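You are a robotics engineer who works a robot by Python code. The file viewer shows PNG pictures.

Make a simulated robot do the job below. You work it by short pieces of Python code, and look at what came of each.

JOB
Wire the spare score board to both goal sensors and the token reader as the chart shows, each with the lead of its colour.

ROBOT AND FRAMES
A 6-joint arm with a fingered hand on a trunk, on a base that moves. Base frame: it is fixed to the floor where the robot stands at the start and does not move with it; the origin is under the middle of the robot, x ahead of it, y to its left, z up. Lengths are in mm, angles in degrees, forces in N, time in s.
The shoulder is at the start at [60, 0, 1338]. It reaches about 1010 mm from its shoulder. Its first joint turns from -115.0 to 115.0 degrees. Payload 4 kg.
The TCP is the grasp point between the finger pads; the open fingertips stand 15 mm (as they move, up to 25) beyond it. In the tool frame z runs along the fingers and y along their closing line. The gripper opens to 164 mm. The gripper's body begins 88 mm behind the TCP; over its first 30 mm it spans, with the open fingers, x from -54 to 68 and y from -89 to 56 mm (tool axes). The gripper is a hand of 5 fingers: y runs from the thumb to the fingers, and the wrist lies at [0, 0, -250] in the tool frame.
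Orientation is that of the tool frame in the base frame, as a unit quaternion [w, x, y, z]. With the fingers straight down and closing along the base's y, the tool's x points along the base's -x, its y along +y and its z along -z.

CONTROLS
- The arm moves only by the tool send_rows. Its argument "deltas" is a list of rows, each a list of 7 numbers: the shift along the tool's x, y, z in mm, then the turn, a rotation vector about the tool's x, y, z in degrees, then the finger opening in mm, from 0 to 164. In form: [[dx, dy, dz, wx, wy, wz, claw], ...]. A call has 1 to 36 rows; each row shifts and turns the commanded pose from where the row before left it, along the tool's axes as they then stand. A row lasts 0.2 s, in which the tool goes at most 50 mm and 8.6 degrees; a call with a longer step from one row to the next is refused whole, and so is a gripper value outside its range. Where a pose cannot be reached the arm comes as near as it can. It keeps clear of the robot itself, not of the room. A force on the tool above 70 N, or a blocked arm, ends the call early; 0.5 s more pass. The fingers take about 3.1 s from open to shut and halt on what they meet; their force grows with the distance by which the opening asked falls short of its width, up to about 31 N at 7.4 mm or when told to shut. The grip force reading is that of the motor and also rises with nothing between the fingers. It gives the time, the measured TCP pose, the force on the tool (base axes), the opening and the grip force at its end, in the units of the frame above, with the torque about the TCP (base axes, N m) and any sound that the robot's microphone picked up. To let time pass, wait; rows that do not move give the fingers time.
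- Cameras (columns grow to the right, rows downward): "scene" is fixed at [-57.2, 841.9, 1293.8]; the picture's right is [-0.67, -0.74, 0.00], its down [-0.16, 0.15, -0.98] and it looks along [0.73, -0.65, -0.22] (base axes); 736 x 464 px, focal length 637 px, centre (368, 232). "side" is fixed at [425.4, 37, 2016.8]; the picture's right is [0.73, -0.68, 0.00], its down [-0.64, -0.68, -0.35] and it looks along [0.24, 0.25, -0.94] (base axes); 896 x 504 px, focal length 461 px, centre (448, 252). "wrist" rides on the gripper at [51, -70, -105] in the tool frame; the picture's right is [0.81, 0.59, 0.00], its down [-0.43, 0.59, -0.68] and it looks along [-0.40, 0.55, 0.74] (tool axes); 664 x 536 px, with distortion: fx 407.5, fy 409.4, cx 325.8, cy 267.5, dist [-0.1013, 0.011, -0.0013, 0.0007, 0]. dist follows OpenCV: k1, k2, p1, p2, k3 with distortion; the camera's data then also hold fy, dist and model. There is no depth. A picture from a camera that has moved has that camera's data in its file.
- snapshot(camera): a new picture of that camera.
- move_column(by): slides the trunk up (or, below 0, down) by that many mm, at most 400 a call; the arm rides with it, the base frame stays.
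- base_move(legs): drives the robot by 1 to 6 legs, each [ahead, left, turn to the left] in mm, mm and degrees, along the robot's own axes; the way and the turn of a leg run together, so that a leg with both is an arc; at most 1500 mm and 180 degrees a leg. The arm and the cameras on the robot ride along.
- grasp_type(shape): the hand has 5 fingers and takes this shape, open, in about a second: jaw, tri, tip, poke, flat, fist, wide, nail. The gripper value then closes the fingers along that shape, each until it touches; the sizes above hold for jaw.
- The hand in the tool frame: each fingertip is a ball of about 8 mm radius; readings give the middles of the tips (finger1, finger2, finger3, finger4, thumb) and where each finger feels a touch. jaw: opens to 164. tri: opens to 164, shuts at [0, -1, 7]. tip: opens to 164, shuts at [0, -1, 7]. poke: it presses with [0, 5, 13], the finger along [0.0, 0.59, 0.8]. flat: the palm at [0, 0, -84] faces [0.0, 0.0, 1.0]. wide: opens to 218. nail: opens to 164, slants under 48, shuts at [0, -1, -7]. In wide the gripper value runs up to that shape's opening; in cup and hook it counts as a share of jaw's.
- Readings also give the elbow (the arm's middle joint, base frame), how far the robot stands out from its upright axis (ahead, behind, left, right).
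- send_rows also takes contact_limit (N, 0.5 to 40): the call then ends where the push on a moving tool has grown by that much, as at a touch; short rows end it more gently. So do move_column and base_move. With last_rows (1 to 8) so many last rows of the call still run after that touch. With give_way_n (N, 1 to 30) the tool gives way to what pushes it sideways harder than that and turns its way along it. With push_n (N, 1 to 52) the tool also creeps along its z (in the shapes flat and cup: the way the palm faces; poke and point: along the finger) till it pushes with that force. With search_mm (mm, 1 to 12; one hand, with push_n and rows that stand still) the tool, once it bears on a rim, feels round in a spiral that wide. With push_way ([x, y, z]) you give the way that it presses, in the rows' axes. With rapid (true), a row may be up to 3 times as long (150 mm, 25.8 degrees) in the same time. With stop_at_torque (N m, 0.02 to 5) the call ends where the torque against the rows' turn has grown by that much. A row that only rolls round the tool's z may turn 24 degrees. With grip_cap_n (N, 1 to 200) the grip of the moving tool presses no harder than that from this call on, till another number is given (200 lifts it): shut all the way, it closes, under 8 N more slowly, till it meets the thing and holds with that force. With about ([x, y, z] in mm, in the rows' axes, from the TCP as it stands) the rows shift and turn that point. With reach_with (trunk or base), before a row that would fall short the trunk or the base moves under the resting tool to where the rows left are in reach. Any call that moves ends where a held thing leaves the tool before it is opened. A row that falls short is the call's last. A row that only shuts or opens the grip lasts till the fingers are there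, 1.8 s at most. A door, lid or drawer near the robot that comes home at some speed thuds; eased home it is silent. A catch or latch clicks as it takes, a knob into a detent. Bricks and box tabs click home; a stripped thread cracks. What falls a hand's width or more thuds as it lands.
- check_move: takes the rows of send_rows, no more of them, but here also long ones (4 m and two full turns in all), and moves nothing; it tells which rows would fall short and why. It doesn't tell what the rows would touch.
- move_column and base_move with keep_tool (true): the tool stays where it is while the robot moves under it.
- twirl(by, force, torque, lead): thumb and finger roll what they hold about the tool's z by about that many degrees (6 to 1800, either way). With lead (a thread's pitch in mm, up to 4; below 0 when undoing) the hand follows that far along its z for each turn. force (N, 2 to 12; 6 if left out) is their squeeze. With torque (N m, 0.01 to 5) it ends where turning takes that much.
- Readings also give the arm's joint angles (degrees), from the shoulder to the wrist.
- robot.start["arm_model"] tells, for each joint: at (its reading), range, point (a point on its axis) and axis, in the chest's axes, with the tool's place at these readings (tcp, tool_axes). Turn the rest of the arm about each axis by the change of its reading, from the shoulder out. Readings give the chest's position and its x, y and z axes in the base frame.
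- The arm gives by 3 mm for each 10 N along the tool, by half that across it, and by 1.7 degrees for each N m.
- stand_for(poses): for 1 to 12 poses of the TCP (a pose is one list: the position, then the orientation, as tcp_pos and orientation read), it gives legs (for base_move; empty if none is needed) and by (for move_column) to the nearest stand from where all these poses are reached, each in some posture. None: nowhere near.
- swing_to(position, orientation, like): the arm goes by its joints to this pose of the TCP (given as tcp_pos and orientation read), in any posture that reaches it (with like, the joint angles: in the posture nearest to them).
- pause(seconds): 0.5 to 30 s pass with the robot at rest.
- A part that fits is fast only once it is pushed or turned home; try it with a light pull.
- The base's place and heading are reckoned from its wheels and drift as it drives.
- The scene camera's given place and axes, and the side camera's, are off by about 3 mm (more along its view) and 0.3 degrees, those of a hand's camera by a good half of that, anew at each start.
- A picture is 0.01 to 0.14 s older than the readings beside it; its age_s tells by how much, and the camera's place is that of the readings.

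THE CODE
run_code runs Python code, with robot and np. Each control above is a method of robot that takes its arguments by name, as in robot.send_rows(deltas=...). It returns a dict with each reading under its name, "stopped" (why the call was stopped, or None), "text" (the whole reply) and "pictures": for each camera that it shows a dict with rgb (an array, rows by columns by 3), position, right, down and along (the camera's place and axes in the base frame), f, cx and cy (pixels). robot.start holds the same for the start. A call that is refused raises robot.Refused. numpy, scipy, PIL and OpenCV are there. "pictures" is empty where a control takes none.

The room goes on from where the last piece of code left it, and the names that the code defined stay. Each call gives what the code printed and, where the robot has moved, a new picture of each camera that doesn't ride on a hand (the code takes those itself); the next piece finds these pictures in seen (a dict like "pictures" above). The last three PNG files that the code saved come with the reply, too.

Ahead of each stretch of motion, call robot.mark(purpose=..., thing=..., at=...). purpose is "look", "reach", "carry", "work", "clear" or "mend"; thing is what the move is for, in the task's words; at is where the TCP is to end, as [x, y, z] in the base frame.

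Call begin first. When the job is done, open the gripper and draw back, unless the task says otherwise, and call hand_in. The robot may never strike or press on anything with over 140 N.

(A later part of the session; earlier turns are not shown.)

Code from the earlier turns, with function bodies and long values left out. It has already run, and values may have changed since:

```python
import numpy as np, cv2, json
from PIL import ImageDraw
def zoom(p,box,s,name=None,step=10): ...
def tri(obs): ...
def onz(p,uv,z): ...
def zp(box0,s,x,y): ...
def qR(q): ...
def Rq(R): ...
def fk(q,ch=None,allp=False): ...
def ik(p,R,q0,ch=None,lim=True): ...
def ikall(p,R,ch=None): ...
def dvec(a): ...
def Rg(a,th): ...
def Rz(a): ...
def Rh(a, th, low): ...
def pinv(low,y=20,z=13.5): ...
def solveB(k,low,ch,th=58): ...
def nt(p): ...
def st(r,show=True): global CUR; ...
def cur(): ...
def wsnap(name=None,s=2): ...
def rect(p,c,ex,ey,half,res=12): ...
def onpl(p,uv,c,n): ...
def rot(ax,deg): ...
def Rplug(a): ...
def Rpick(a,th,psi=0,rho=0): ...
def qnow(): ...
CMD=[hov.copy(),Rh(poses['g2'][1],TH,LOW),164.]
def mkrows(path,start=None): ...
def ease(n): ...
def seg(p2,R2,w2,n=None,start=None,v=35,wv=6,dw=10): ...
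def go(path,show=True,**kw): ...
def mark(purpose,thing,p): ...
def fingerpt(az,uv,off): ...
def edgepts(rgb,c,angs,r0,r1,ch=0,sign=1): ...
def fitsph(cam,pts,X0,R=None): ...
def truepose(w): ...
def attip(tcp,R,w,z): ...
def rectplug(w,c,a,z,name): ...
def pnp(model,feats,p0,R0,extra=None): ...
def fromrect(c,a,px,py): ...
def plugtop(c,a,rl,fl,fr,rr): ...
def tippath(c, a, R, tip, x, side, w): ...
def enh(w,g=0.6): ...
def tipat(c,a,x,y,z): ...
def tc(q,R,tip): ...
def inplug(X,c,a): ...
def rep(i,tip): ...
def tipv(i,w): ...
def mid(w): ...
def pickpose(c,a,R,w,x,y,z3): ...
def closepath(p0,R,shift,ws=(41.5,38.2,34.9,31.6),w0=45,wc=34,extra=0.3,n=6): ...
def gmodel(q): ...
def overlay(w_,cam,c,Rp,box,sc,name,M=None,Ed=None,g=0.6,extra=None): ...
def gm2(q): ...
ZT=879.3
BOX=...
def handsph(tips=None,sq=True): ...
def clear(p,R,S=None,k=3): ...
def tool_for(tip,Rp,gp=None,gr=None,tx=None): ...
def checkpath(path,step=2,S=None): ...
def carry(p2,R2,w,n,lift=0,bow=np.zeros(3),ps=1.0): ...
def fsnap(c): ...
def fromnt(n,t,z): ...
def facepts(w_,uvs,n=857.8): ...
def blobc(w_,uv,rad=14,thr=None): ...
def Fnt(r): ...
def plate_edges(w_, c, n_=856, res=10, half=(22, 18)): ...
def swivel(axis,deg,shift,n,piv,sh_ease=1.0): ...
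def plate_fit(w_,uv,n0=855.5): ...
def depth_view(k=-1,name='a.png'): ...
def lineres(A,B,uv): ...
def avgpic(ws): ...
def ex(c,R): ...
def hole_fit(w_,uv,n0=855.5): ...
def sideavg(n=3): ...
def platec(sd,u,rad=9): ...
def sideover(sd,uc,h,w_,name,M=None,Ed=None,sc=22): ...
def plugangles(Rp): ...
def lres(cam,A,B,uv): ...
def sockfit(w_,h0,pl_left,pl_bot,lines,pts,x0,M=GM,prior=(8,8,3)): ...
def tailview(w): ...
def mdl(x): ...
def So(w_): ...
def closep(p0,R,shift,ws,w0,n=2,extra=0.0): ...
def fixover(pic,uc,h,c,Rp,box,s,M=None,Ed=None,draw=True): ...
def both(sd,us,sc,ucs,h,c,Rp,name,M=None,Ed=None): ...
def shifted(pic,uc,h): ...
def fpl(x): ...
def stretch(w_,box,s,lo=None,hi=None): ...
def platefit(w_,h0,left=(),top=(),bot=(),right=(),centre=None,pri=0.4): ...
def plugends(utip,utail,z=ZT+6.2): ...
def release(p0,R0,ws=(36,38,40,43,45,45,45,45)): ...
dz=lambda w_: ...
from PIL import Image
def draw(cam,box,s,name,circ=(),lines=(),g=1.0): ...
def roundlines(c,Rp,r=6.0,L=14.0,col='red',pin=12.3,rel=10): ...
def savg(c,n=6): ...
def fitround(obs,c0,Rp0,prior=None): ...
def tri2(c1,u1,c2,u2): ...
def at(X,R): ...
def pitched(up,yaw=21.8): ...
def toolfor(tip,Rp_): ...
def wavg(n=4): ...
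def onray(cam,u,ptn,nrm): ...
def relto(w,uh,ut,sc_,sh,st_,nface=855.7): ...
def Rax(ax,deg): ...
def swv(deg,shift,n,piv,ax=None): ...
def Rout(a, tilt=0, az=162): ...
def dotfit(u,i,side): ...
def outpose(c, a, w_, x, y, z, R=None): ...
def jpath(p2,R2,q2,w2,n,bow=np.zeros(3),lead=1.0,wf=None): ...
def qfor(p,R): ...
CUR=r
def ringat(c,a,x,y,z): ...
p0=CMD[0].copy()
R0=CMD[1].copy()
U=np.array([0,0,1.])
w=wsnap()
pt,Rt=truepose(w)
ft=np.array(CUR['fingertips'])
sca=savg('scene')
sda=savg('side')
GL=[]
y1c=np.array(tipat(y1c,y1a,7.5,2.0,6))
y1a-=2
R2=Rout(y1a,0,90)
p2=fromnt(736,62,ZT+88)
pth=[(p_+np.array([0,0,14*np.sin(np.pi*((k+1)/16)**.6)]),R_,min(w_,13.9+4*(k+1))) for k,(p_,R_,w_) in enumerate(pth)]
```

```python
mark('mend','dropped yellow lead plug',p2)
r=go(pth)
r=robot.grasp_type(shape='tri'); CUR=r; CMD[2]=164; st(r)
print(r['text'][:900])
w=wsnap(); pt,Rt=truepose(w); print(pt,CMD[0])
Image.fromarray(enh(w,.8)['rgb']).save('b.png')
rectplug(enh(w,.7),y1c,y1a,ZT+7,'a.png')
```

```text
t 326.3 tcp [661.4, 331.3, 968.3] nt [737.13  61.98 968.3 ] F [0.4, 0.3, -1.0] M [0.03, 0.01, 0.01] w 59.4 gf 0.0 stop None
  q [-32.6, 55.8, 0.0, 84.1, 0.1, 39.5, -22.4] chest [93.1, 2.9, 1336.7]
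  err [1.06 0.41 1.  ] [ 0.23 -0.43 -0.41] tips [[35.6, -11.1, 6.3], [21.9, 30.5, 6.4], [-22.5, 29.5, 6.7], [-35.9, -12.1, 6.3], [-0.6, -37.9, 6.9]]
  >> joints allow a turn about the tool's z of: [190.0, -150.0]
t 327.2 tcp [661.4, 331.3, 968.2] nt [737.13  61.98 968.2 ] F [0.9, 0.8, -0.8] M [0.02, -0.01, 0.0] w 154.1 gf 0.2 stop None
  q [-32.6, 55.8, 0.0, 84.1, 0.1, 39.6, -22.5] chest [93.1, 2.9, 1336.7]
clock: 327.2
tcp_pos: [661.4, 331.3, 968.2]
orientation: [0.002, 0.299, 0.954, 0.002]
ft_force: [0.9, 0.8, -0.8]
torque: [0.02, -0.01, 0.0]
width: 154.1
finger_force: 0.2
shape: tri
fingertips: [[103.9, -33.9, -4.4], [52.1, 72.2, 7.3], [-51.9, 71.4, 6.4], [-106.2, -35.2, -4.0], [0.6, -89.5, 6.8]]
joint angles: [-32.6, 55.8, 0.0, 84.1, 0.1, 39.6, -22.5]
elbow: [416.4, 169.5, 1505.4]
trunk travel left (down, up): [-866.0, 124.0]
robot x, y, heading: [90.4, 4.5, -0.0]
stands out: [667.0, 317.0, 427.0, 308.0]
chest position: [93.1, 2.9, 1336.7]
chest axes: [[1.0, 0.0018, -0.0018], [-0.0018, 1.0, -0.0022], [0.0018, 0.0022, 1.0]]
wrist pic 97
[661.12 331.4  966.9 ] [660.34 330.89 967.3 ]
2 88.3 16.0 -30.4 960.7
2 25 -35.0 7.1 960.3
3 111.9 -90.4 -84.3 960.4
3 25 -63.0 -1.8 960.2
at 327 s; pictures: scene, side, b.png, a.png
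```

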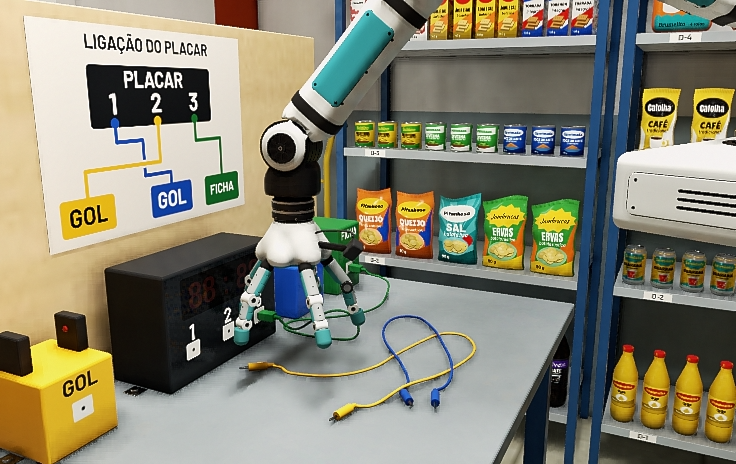

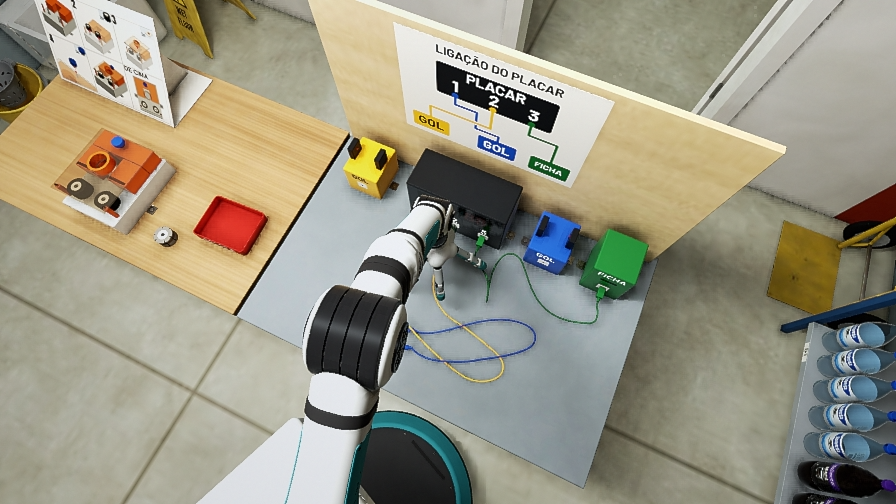

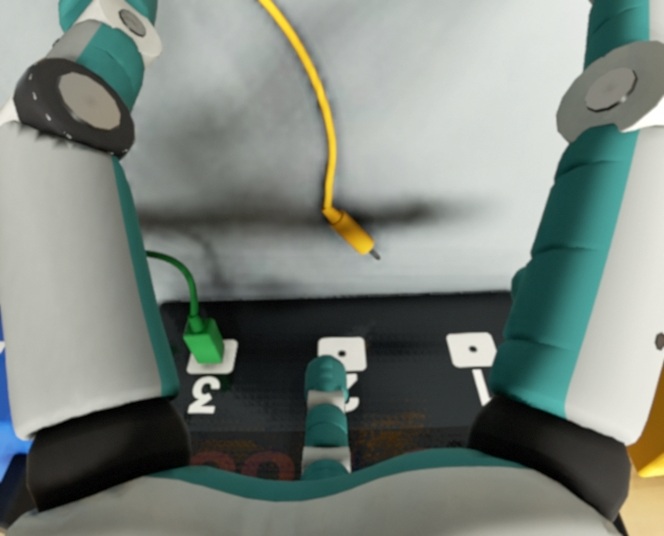

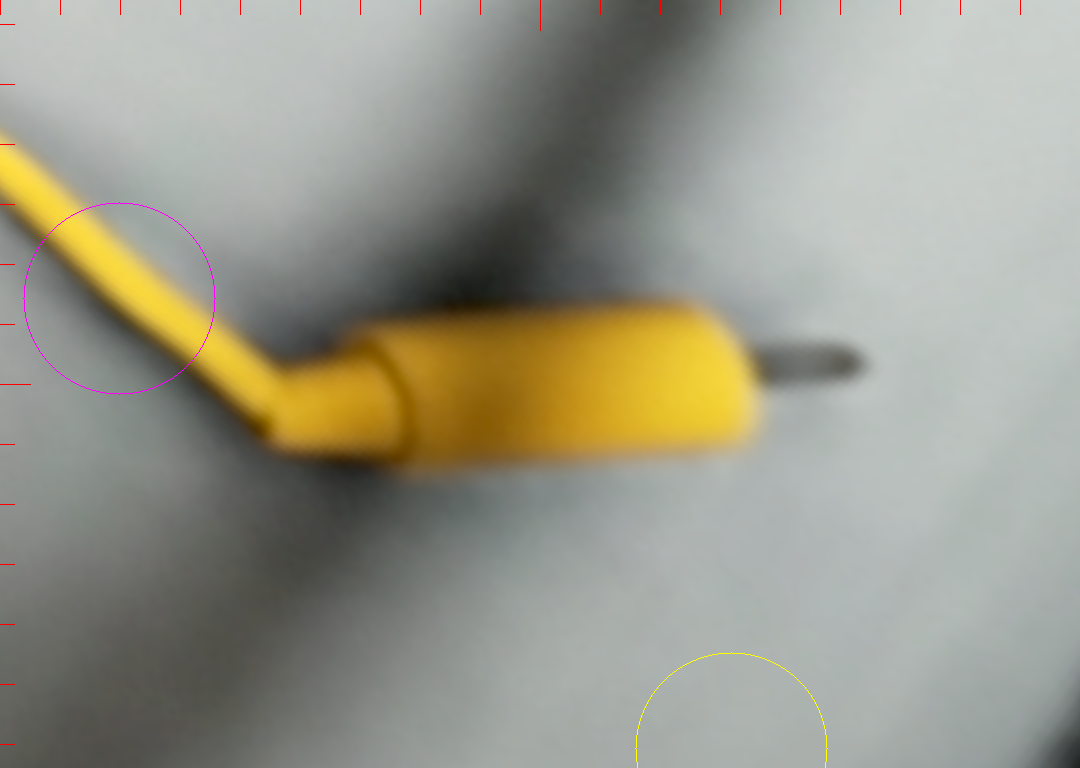

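```python
CMD[0]=(pt+cur()[0])/2
y1c=np.array(tipat(y1c,y1a,0.8,-0.4,6)); y1a+=4.7
R2=Rout(y1a,0,90); p2=ringat(y1c,y1a,-25,0,20)
n=17; pth=carry(p2,R2,40,n)
p0=CMD[0].copy()
pth=[(p0+(p2-p0)*((lambda s:3*s*s-2*s**3)(((k+1)/n)**1.25)),R_,max(40,164-10.4*(k+1))) for k,(p_,R_,w_) in enumerate(pth)]
def Stri(w_):
    S=[s for s in So(w_) if not(s[0][-1] in '03' and s[0][:-1] in('tip','dj','mj'))]
    for i,az in ((0,342),(3,198)):
        e=np.array([np.cos(np.radians(az)),np.sin(np.radians(az)),0]); Z=np.array([0,0,1.])
        S+=[('tip%d'%i,e*117-Z*12,10),('dj%d'%i,e*107-Z*31,10),('mj%d'%i,e*82-Z*50,11)]
    return S
for p_,R_,w_ in pth[::2]: print(nt(p_),w_,clear(p_,R_,Stri(w_),2))
mark('mend','dropped yellow lead plug',p2)
r=go(pth+[pth[-1]])
w=wsnap(); pt,Rt=truepose(w); print(pt,CMD[0])
def rectp(w,c,a,z,name,idx=(1,2,4),g=.6):
    s=12; f=dvec(a); l=dvec(a+90); X,Y=np.meshgrid((np.arange(1080)-540)/s,(384-np.arange(768))/s)
    W=np.array(c)[None,None,:]+X[...,None]*f+Y[...,None]*l; W[...,2]=z
    Rc_=np.array([w['right'],w['down'],w['along']]); Pc=(W-np.array(w['position']))@Rc_.T
    K=np.array([[w['f'],0,w['cx']],[0,w['fy'],w['cy']],[0,0,1.]])
    uv=cv2.projectPoints(Pc.reshape(-1,3),np.zeros(3),np.zeros(3),K,np.array(w['dist'],float))[0].reshape(768,1080,2).astype(np.float32)
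    im=Image.fromarray(cv2.remap(enh(w,g)['rgb'],uv[...,0],uv[...,1],cv2.INTER_CUBIC)); d=ImageDraw.Draw(im)
    for x in range(-40,41,10): d.line([540+x*s,0,540+x*s,25],fill='red'); d.text((542+x*s,25),str(x),fill='red')
    for y in range(-30,31,10): d.line([0,384-y*s,25,384-y*s],fill='red'); d.text((27,384-y*s),str(y),fill='red')
    pt_,Rt_=truepose(w)
    for i in idx:
        q=inplug(pt_+Rt_@np.array(CUR['fingertips'][i]),c,a); print('tip',i+1,q)
        d.ellipse([540+(q[0]-6.2)*s,384-(q[1]+6.2)*s,540+(q[0]+6.2)*s,384-(q[1]-6.2)*s],outline='magenta')
    d.rectangle([540-14*s,384-6*s,540+14*s,384+6*s],outline='cyan'); d.line([540-24*s,384,540+26.5*s,384],fill='cyan')
    im.save(name)
rectp(w,y1c,y1a,ZT+7,'a.png')
```

```text
[737.12  62.08 967.4 ] 153.6 [(11.2, 'dj2', 'score'), (28.1, 'tip2', 'score')]
[738.45  61.98 965.32] 132.8 [(20.2, 'dj2', 'score'), (31.3, 'mj2', 'score')]
[741.75  61.73 960.14] 112.0 [(27.3, 'dj2', 'score'), (32.4, 'mj2', 'score')]
[747.02  61.33 951.88] 91.2 [(31.5, 'mj2', 'score'), (32.4, 'dj2', 'score')]
[753.81  60.82 941.23] 70.39999999999999 [(29.0, 'mj2', 'score'), (36.0, 'dj2', 'score')]
[761.35  60.25 929.42] 49.599999999999994 [(25.9, 'mj2', 'score'), (35.4, 'tip1', 'table')]
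[768.54  59.71 918.14] 40 [(20.7, 'mj2', 'score'), (24.1, 'tip1', 'table')]
[774.06  59.29 909.5 ] 40 [(15.2, 'mj2', 'score'), (15.5, 'tip1', 'table')]
[776.29  59.12 906.  ] 40 [(12.0, 'tip1', 'table'), (12.0, 'tip2', 'table')]
t 331.1 tcp [698.7, 342.3, 906.6] nt [775.85  58.35 906.6 ] F [-0.1, -0.5, 0.2] M [0.02, 0.01, 0.02] w 39.9 gf 0.0 stop None
  q [-31.6, 68.4, 0.0, 69.4, 0.4, 41.8, -28.6] chest [93.4, 3.0, 1336.7]
  err [-0.12 -0.88  0.6 ] [ 0.19 -0.17 -0.11] tips [[111.3, -35.6, -10.5], [16.1, 23.1, 7.4], [-17.0, 23.2, 7.3], [-110.9, -36.0, -9.7], [0.1, -28.4, 6.4]]
  >> joints allow a turn about the tool's z of: [200.0, -140.0]
wrist pic 98
[699.05 343.18 904.7 ] [698.82 343.18 906.  ]
tip 2 [-1.7  15.86 18.18]
tip 3 [ -1.68 -17.24  18.24]
tip 5 [-53.24  -0.03  18.81]
at 331 s; pictures: scene, side, a.png
```

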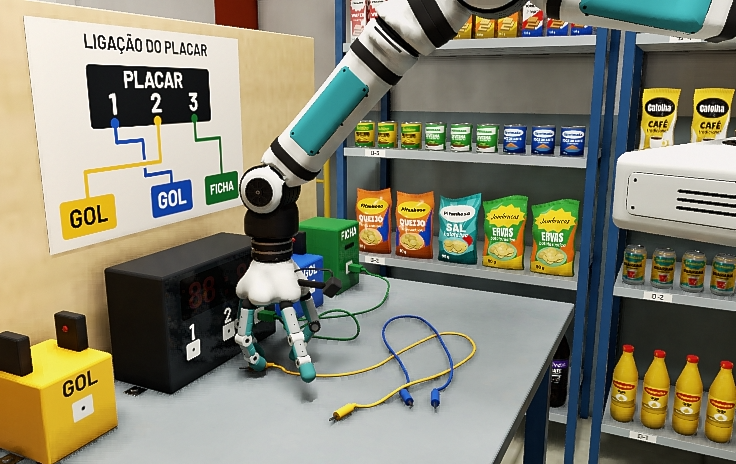

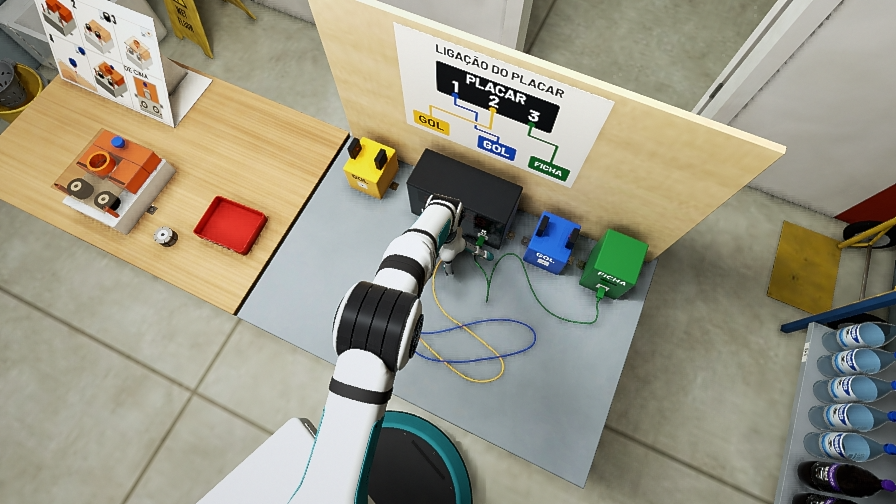

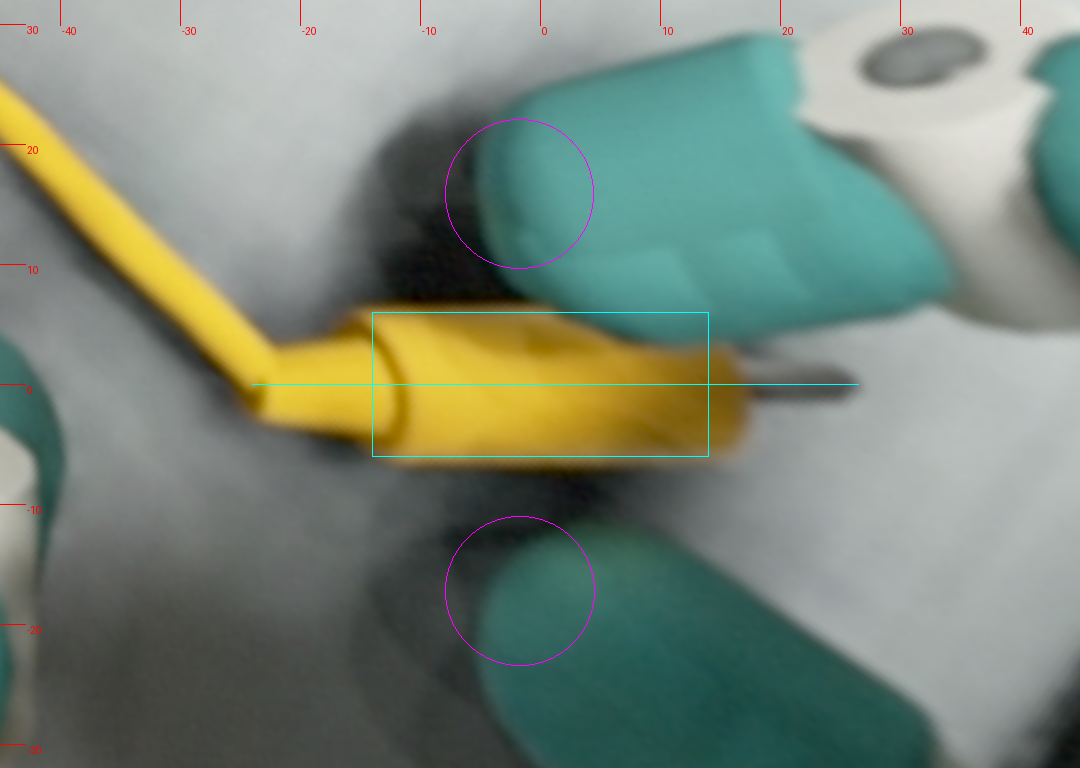

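```python
p0=CMD[0].copy(); R0=CMD[1].copy()
p1=p0+dvec(y1a+90)*0.6
pth=[(p1-np.array([0,0,z]),R0,40) for z in (2.5,5,6,7,8,9,10,11,12,13)]
r=go(pth,contact_limit=2.2)
p0=CMD[0].copy(); R0=CMD[1].copy()
pth=[(p0-np.array([0,0,0.6]),R0,w_) for w_ in (33.4,27,23.7,20.4,17.1)]
pth+=[pth[-1]]*4
r=go(pth,grip_cap_n=8)
w=wsnap(); pt,Rt=truepose(w); print(pt,CMD[0])
rectp(w,y1c,y1a,ZT+7,'a.png')
ft=np.array(CUR['fingertips']); print('d23',np.linalg.norm(ft[2]-ft[1]))
zoom(enh(savg('scene'),.5),(225,340,315,390),12,'b.png',step=2)
```

```text
t 333.6 tcp [699.6, 343.1, 896.4] nt [776.98  58.75 896.4 ] F [-0.5, -0.3, 0.5] M [0.02, 0.03, 0.01] w 39.8 gf 0.1 stop stopped in row 10: the force on the tool changed by as much as was asked; the commanded pose now lies on the row's line, as far along as the tool got
  q [-31.6, 69.7, 0.0, 68.5, 0.5, 41.3, -28.7] chest [93.3, 3.0, 1336.7]
  err [ 1.3  -0.38  3.4 ] [ 0.33 -0.09 -0.11] tips [[111.3, -35.6, -10.5], [16.1, 23.1, 7.4], [-15.9, 22.5, 6.9], [-110.9, -36.0, -9.7], [0.1, -28.4, 6.4]]
  >> touch: [-, [18.3, 20.3, 15.9], [-20.0, 18.4, 16.7], -, -]
  >> joints allow a turn about the tool's z of: [200.0, -140.0]
  >> stopped in row 10: the force on the tool changed by as much as was asked; the commanded pose now lies on the row's line, as far along as the tool got
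t 334.7 tcp [699.6, 342.9, 896.0] nt [776.91  58.57 896.  ] F [0.7, -1.0, 0.3] M [0.01, 0.0, 0.01] w 33.1 gf 5.0 stop stopped in row 2: the held thing left the tool; the commanded pose is now the measured one
  q [-31.6, 69.8, 0.0, 68.5, 0.4, 41.3, -28.6] chest [93.4, 3.0, 1336.7]
  err [ 0.  -0.2  0.2] [-0.    0.   -0.11] tips [[100.8, -33.1, -0.8], [11.6, 14.9, 3.9], [-12.4, 14.9, 3.8], [-100.1, -32.3, 0.4], [-0.3, -16.5, 3.0]]
  >> touch: [-, [4.3, 14.2, 7.0], [-4.5, 14.6, 7.3], -, -]
  >> joints allow a turn about the tool's z of: [200.0, -140.0]
  >> stopped in row 2: the held thing left the tool; the commanded pose is now the measured one
wrist pic 99
[699.78 343.61 895.28] [699.6 342.9 896. ]
tip 2 [-9.18 10.92 12.16]
tip 3 [ -9.27 -13.08  12.26]
tip 5 [-40.63  -0.86  12.9 ]
d23 24.000208332429118
at 335 s; pictures: scene, side, a.png, b.png
```

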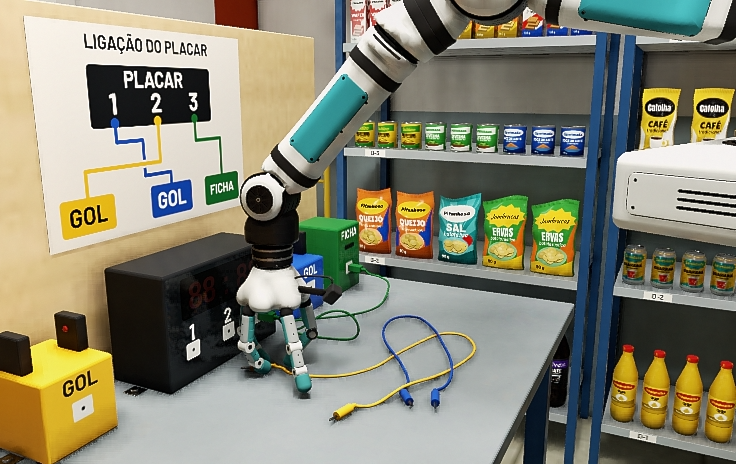

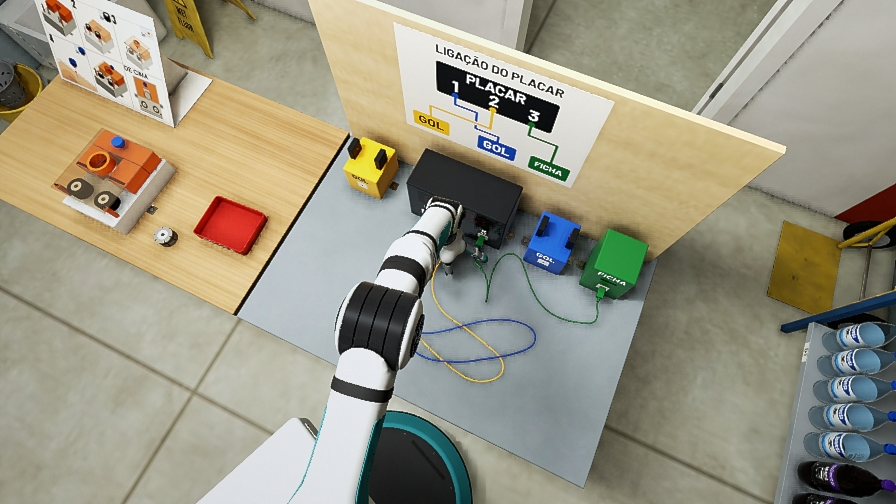

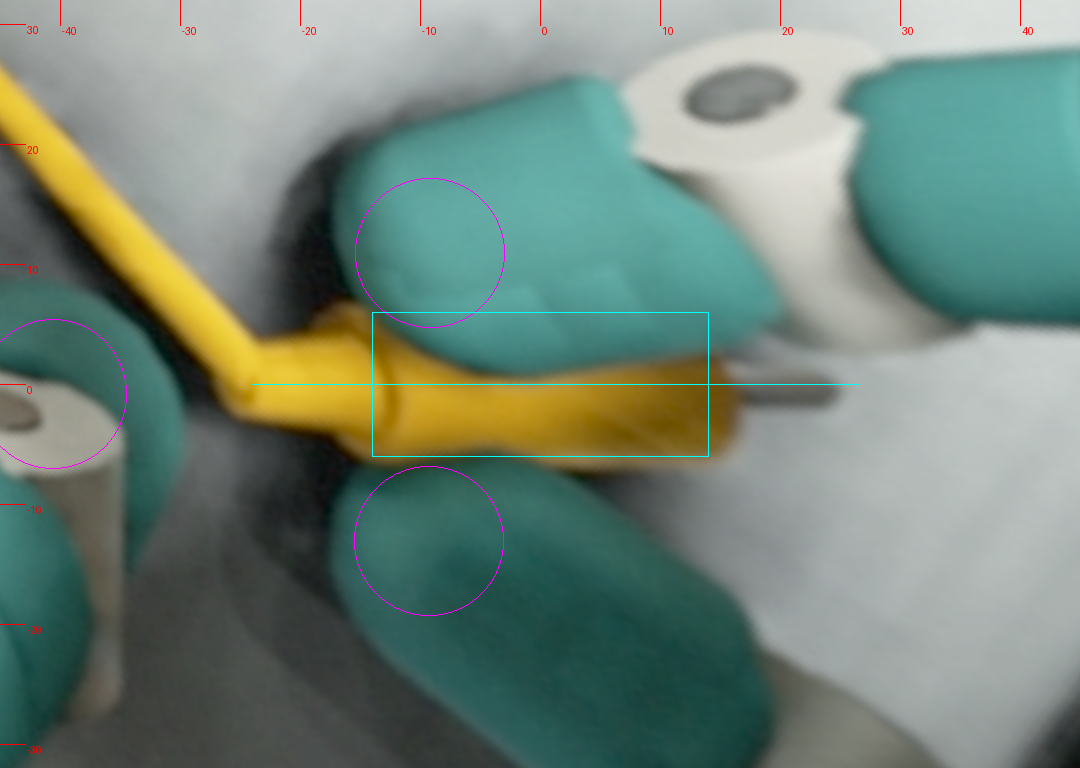

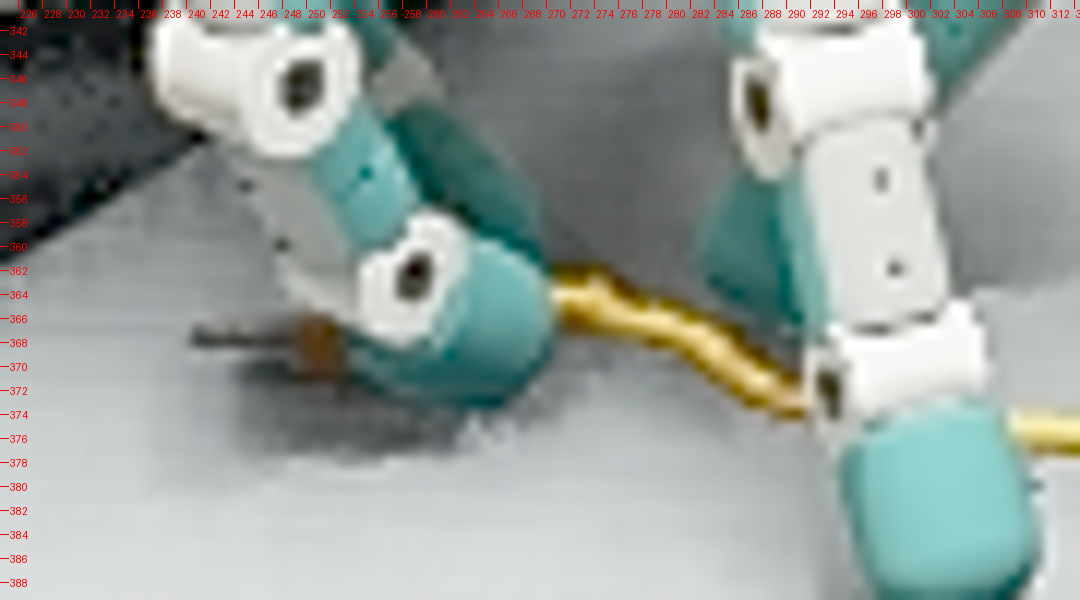

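```python
CMD[2]=27
r=robot.pause(seconds=0.6); st(r); CUR=r
print(r['text'][:600])
w=wsnap(); pt,Rt=truepose(w)
rectp(w,y1c,y1a,ZT+7,'a.png')
zoom(enh(savg('scene'),.5),(225,340,315,390),12,'b.png',step=2)
```

```text
t 335.7 tcp [699.8, 343.0, 896.5] nt [777.13  58.59 896.5 ] F [-0.3, -0.1, 1.2] M [-0.02, 0.0, 0.03] w 28.8 gf 0.0 stop None
  q [-31.6, 69.7, 0.0, 68.5, 0.4, 41.3, -28.6] chest [93.3, 2.9, 1336.7]
clock: 335.7
tcp_pos: [699.8, 343.0, 896.5]
orientation: [0.0, 0.259, 0.966, 0.003]
ft_force: [-0.3, -0.1, 1.2]
mean force: [0.23, -0.14, 0.51]
torque: [-0.02, 0.0, 0.03]
width: 28.8
finger_force: 0.0
shape: tri
fingertips: [[98.8, -31.9, 0.9], [10.2, 14.2, 4.7], [-11.6, 15.0, 5.2], [-94.5, -31.6, 2.4], [-0.5, -16.6, 4.5]]
touch: [-, [5.3, 14.1, 7.5], [-4.9, 13.9, 8.4], -, -]
joint angles: [-31.6, 69.7, 0.0, 68.5, 0.4, 41.3, -28.6]
elbow: [442.9, 178.8, 1423.6]
trunk travel left (down, up): [-866.0, 124.0]
robot x, y, heading: [90.4, 4.5, -0.0]
stands out: [690.0, 317.0, 405.0, 308.0]
chest po
wrist pic 100
tip 2 [-9.68  9.46 11.81]
tip 3 [ -8.96 -12.34  11.33]
tip 5 [-40.52  -1.12  11.84]
at 336 s; pictures: scene, side, a.png, b.png
```

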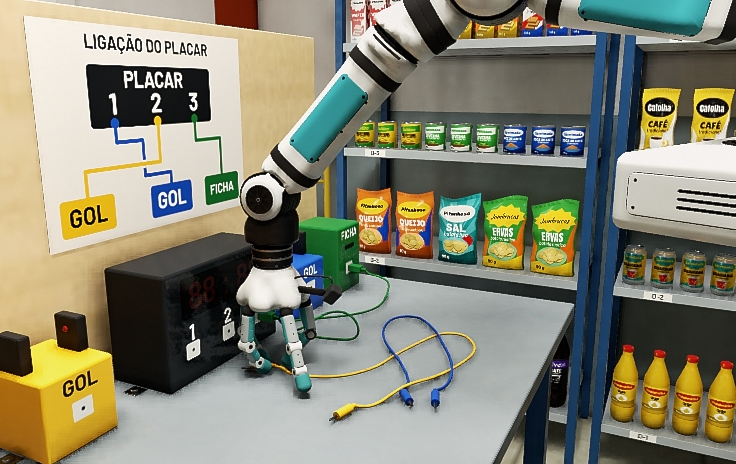

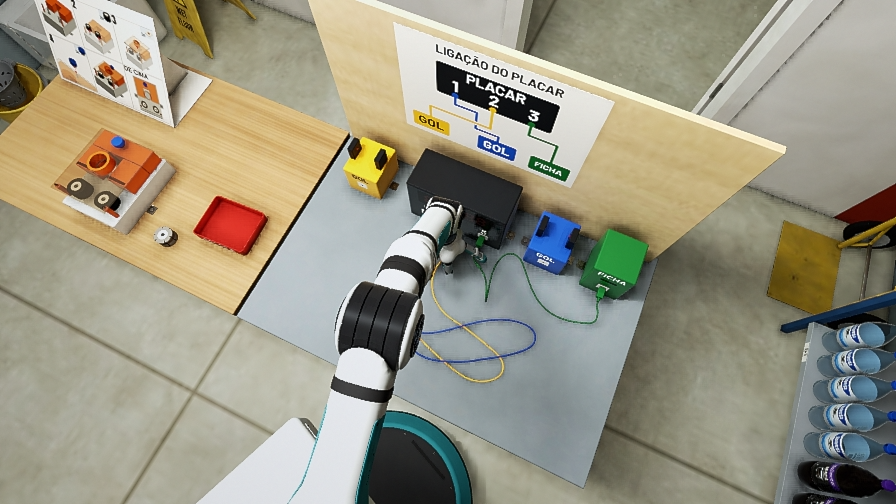

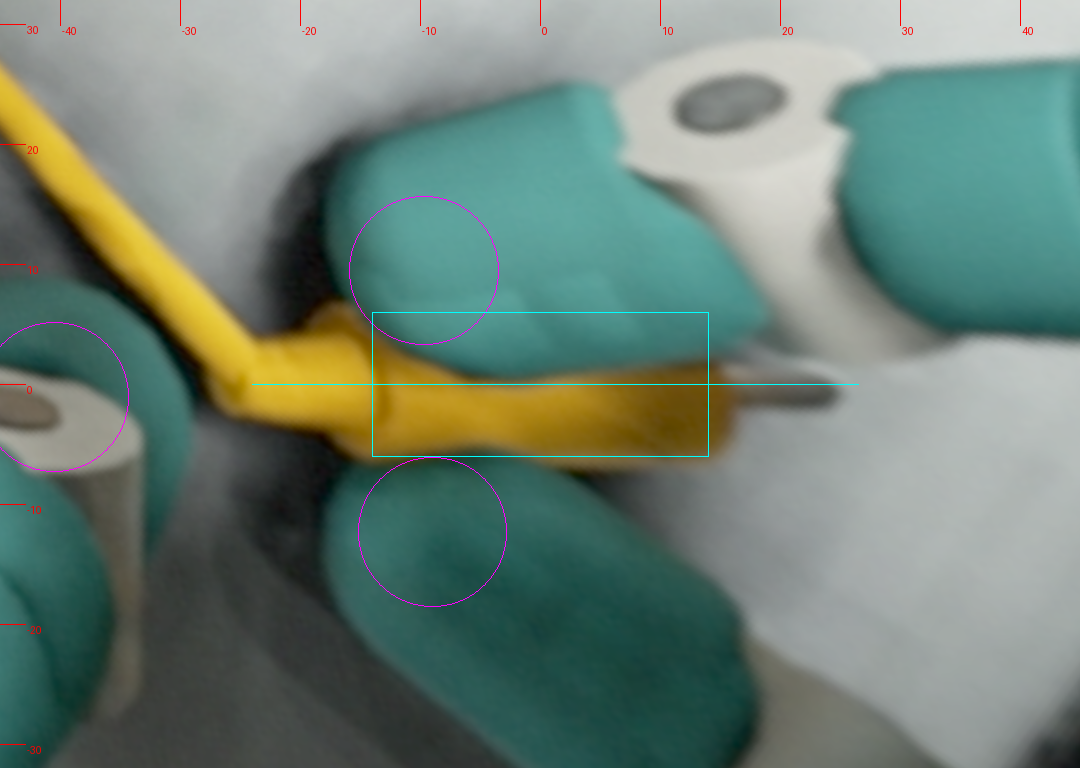

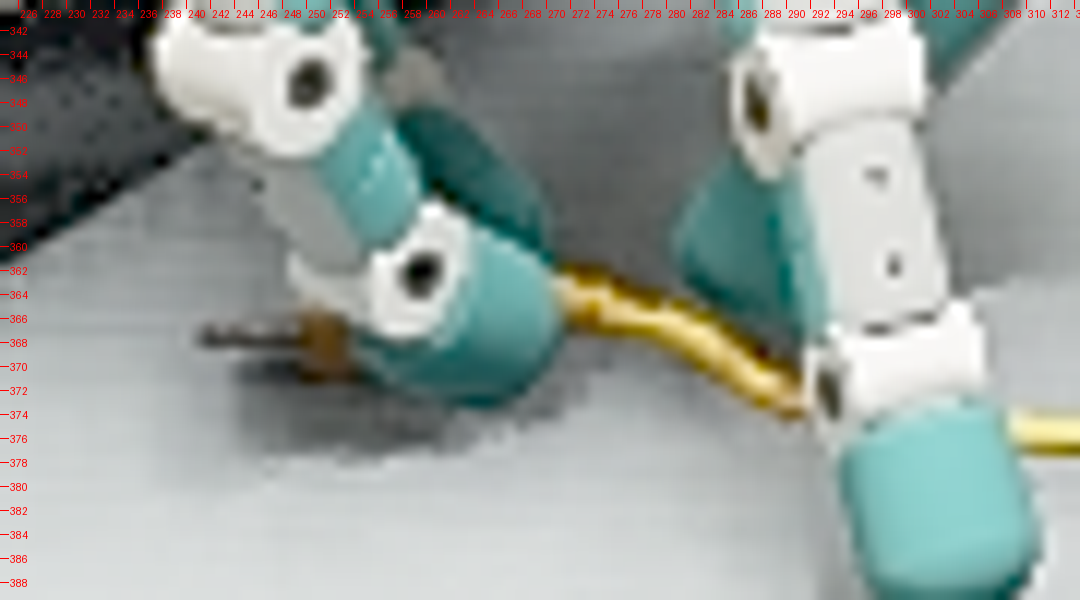

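```python
p0=CMD[0].copy(); R0=CMD[1].copy()
pth=[(p0,R0,34),(p0,R0,34),(p0-U*0.3,R0,34)]+[(p0-U*0.4,R0,w_) for w_ in (30.7,27.4,24.1,20.8,17.5)]
pth+=[pth[-1]]*4
r=go(pth,grip_cap_n=8)
w=wsnap(); pt,Rt=truepose(w); print(pt,CMD[0])
rectp(w,y1c,y1a,ZT+7,'a.png')
ft=np.array(CUR['fingertips']); print('d23',np.linalg.norm(ft[2]-ft[1]))
zoom(enh(savg('scene'),.5),(225,340,315,390),12,'b.png',step=2)
```

```text
t 340.1 tcp [700.0, 343.1, 895.9] nt [777.36  58.61 895.9 ] F [-0.5, -0.1, 0.3] M [0.04, 0.03, -0.01] w 21.6 gf 7.7 stop None
  q [-31.6, 69.8, 0.0, 68.4, 0.4, 41.4, -28.6] chest [93.3, 2.9, 1336.7]
  err [0.4 0.2 0.3] [0. 0. 0.] tips [[90.8, -28.7, 5.2], [10.7, 10.5, 4.7], [-10.5, 11.8, 4.7], [-89.4, -29.8, 5.3], [-0.2, -12.7, 3.3]]
  >> mean force: [0.41, -0.19, 0.22]
  >> touch: [-, [5.2, 11.7, 6.4], [-5.3, 11.2, 6.4], -, [2.0, -6.5, 6.9]]
  >> joints allow a turn about the tool's z of: [200.0, -140.0]
wrist pic 101
[700.12 343.9  895.1 ] [699.6 342.9 895.6]
tip 2 [-13.16   9.88  11.15]
tip 3 [-11.96 -11.33  11.17]
tip 5 [-36.42  -0.92  12.43]
d23 21.23982109152523
at 340 s; pictures: scene, side, a.png, b.png
```

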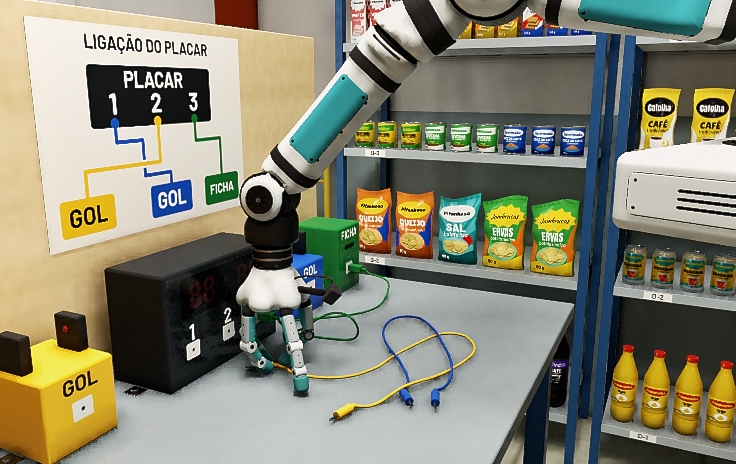

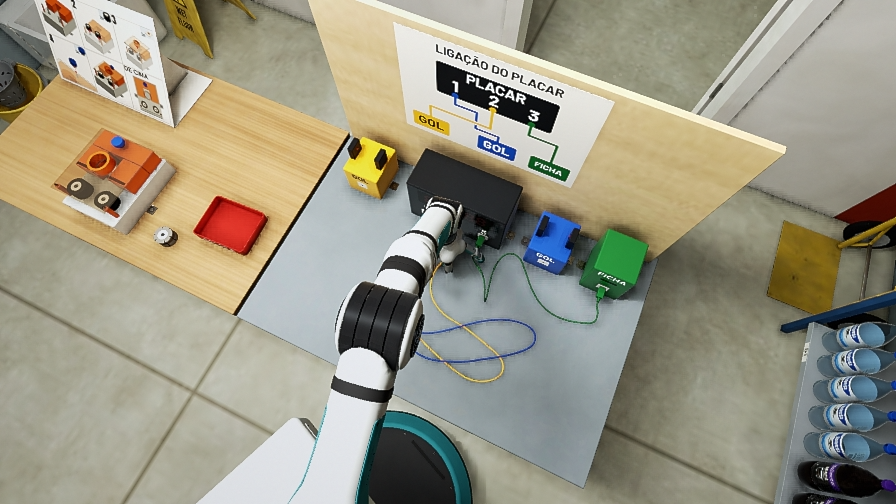

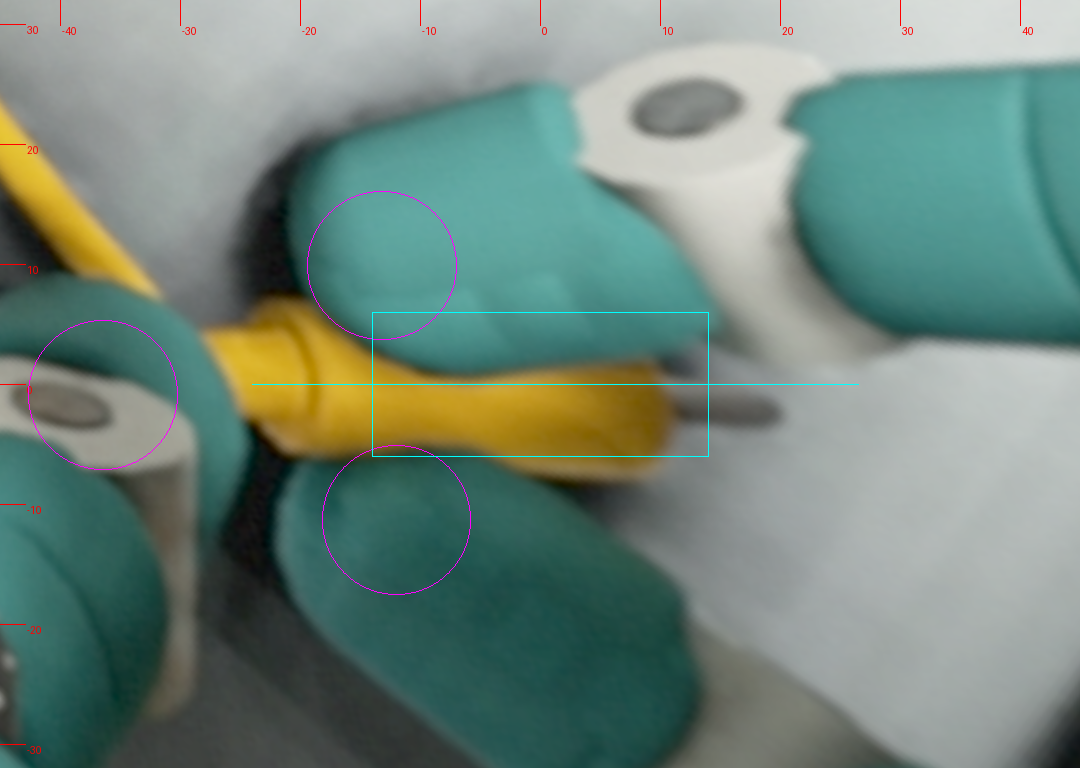

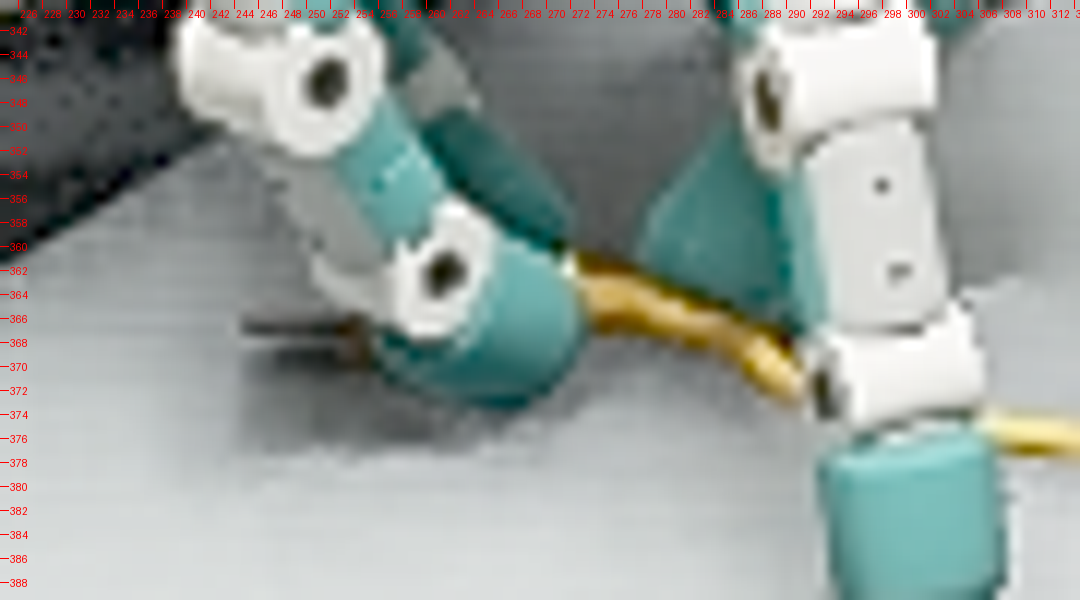

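```python
print([ (i+1,nt(pt+Rt@np.array(t))) for i,t in enumerate(CUR['fingertips'])])
sca=savg('scene'); sda=savg('side')
zoom(enh(sca,.7),(270,295,370,365),10,'a.png',step=5)
zoom(enh(sda,.7),(450,225,520,310),11,'b.png',step=5)
zoom(enh(sca,.45),(95,222,295,302),6,'c.png',step=5)
```

```text
[(1, array([699.13, 113.  , 889.71])), (2, array([779.43,  74.22, 890.45])), (3, array([793.55,  58.35, 890.47])), (4, array([809.57, -29.4 , 889.67])), (5, array([767.91,  51.31, 891.73]))]
at 340 s; pictures: a.png, b.png, c.png
```

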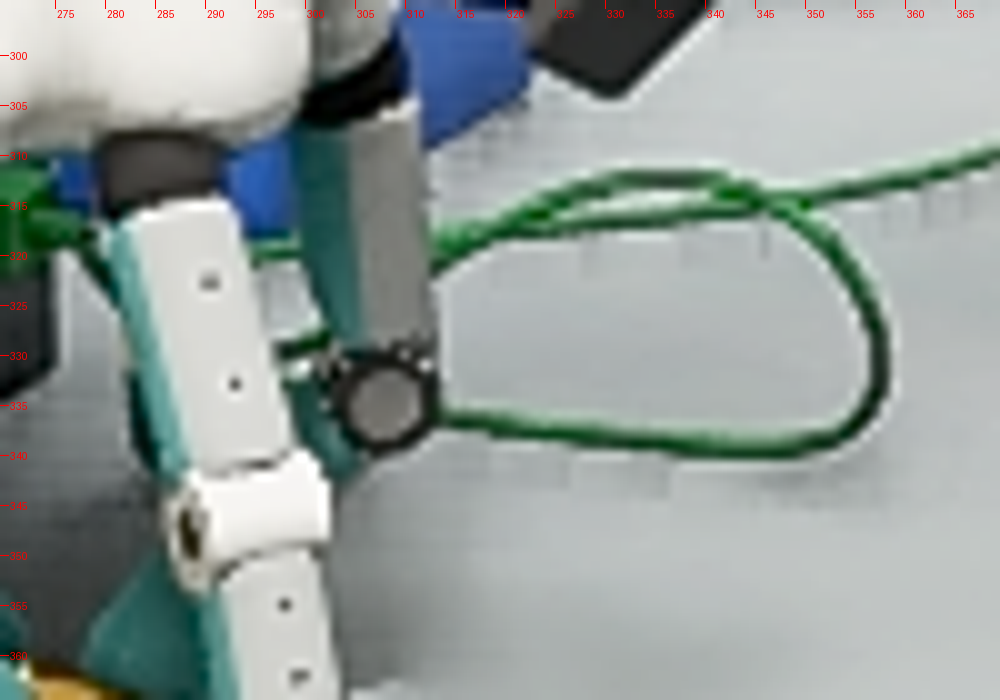

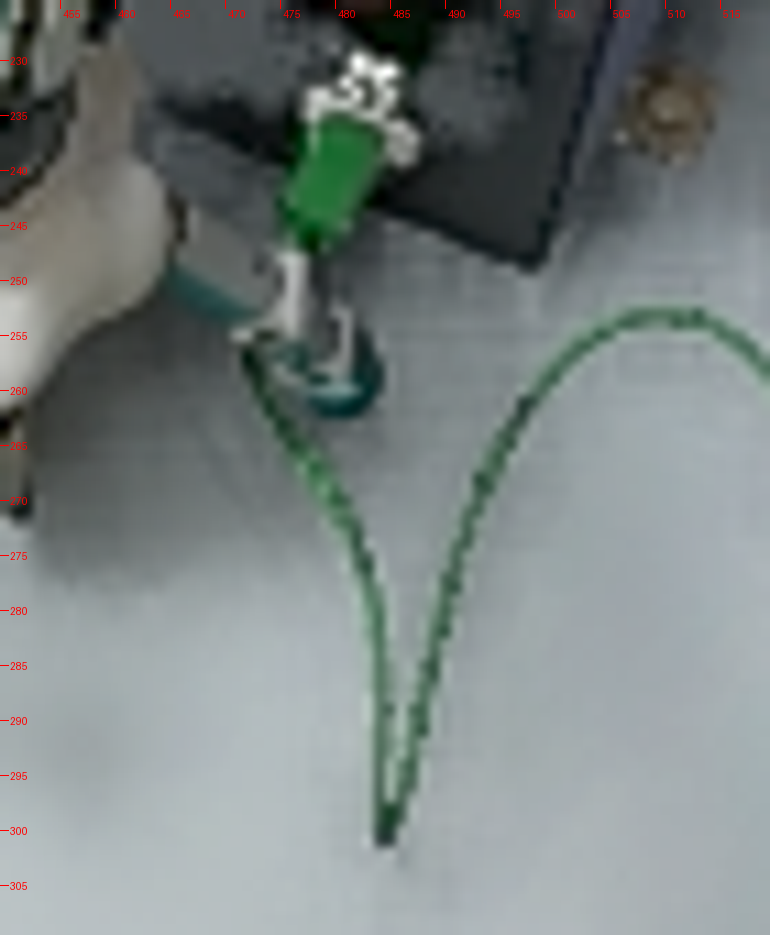

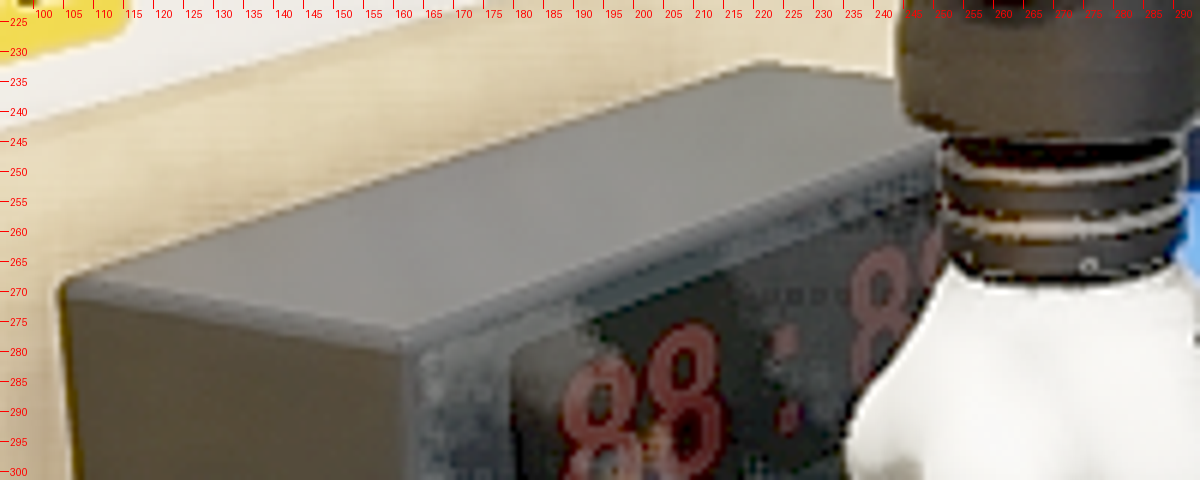

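```python
import inspect
print(BOX)
print(CUR['text'])
w=wsnap('w.png',1.5)
sc=savg('scene'); sd=savg('side')
Image.fromarray(sc['rgb']).resize((1472,928),Image.BICUBIC).save('sc.png')
Image.fromarray(sd['rgb']).resize((1792,1008),Image.BICUBIC).save('sd.png')
```

```text
{'score': (858, 965, -62, 198, 168), 'blue': (858, 950, -226, -128, 96), 'bposts': (882, 925, -218, -132, 147), 'green': (857, 965, -383, -287, 140), 'yellow': (858, 950, 290, 388, 96), 'yposts': (882, 925, 296, 382, 147), 'panel': (985, 1010, -460, 460, 700)}
clock: 340.1
tcp_pos: [700.0, 343.1, 895.9]
orientation: [0.0, 0.259, 0.966, 0.003]
ft_force: [-0.5, -0.1, 0.3]
mean force: [0.41, -0.19, 0.22]
torque: [0.04, 0.03, -0.01]
width: 21.6
finger_force: 7.7
shape: tri
fingertips: [[90.8, -28.7, 5.2], [10.7, 10.5, 4.7], [-10.5, 11.8, 4.7], [-89.4, -29.8, 5.3], [-0.2, -12.7, 3.3]]
touch: [-, [5.2, 11.7, 6.4], [-5.3, 11.2, 6.4], -, [2.0, -6.5, 6.9]]
joint angles: [-31.6, 69.8, 0.0, 68.4, 0.4, 41.4, -28.6]
elbow: [443.7, 182.0, 1423.6]
joints allow a turn about the tool's z of: [200.0, -140.0]
trunk travel left (down, up): [-866.0, 124.0]
robot x, y, heading: [90.4, 4.5, -0.0]
stands out: [686.0, 317.0, 403.0, 308.0]
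chest position: [93.3, 2.9, 1336.7]
chest axes: [[1.0, 0.0018, -0.0019], [-0.0018, 1.0, -0.0022], [0.0019, 0.0022, 1.0]]
wrist pic 102
at 340 s; pictures: w.png, sc.png, sd.png
```

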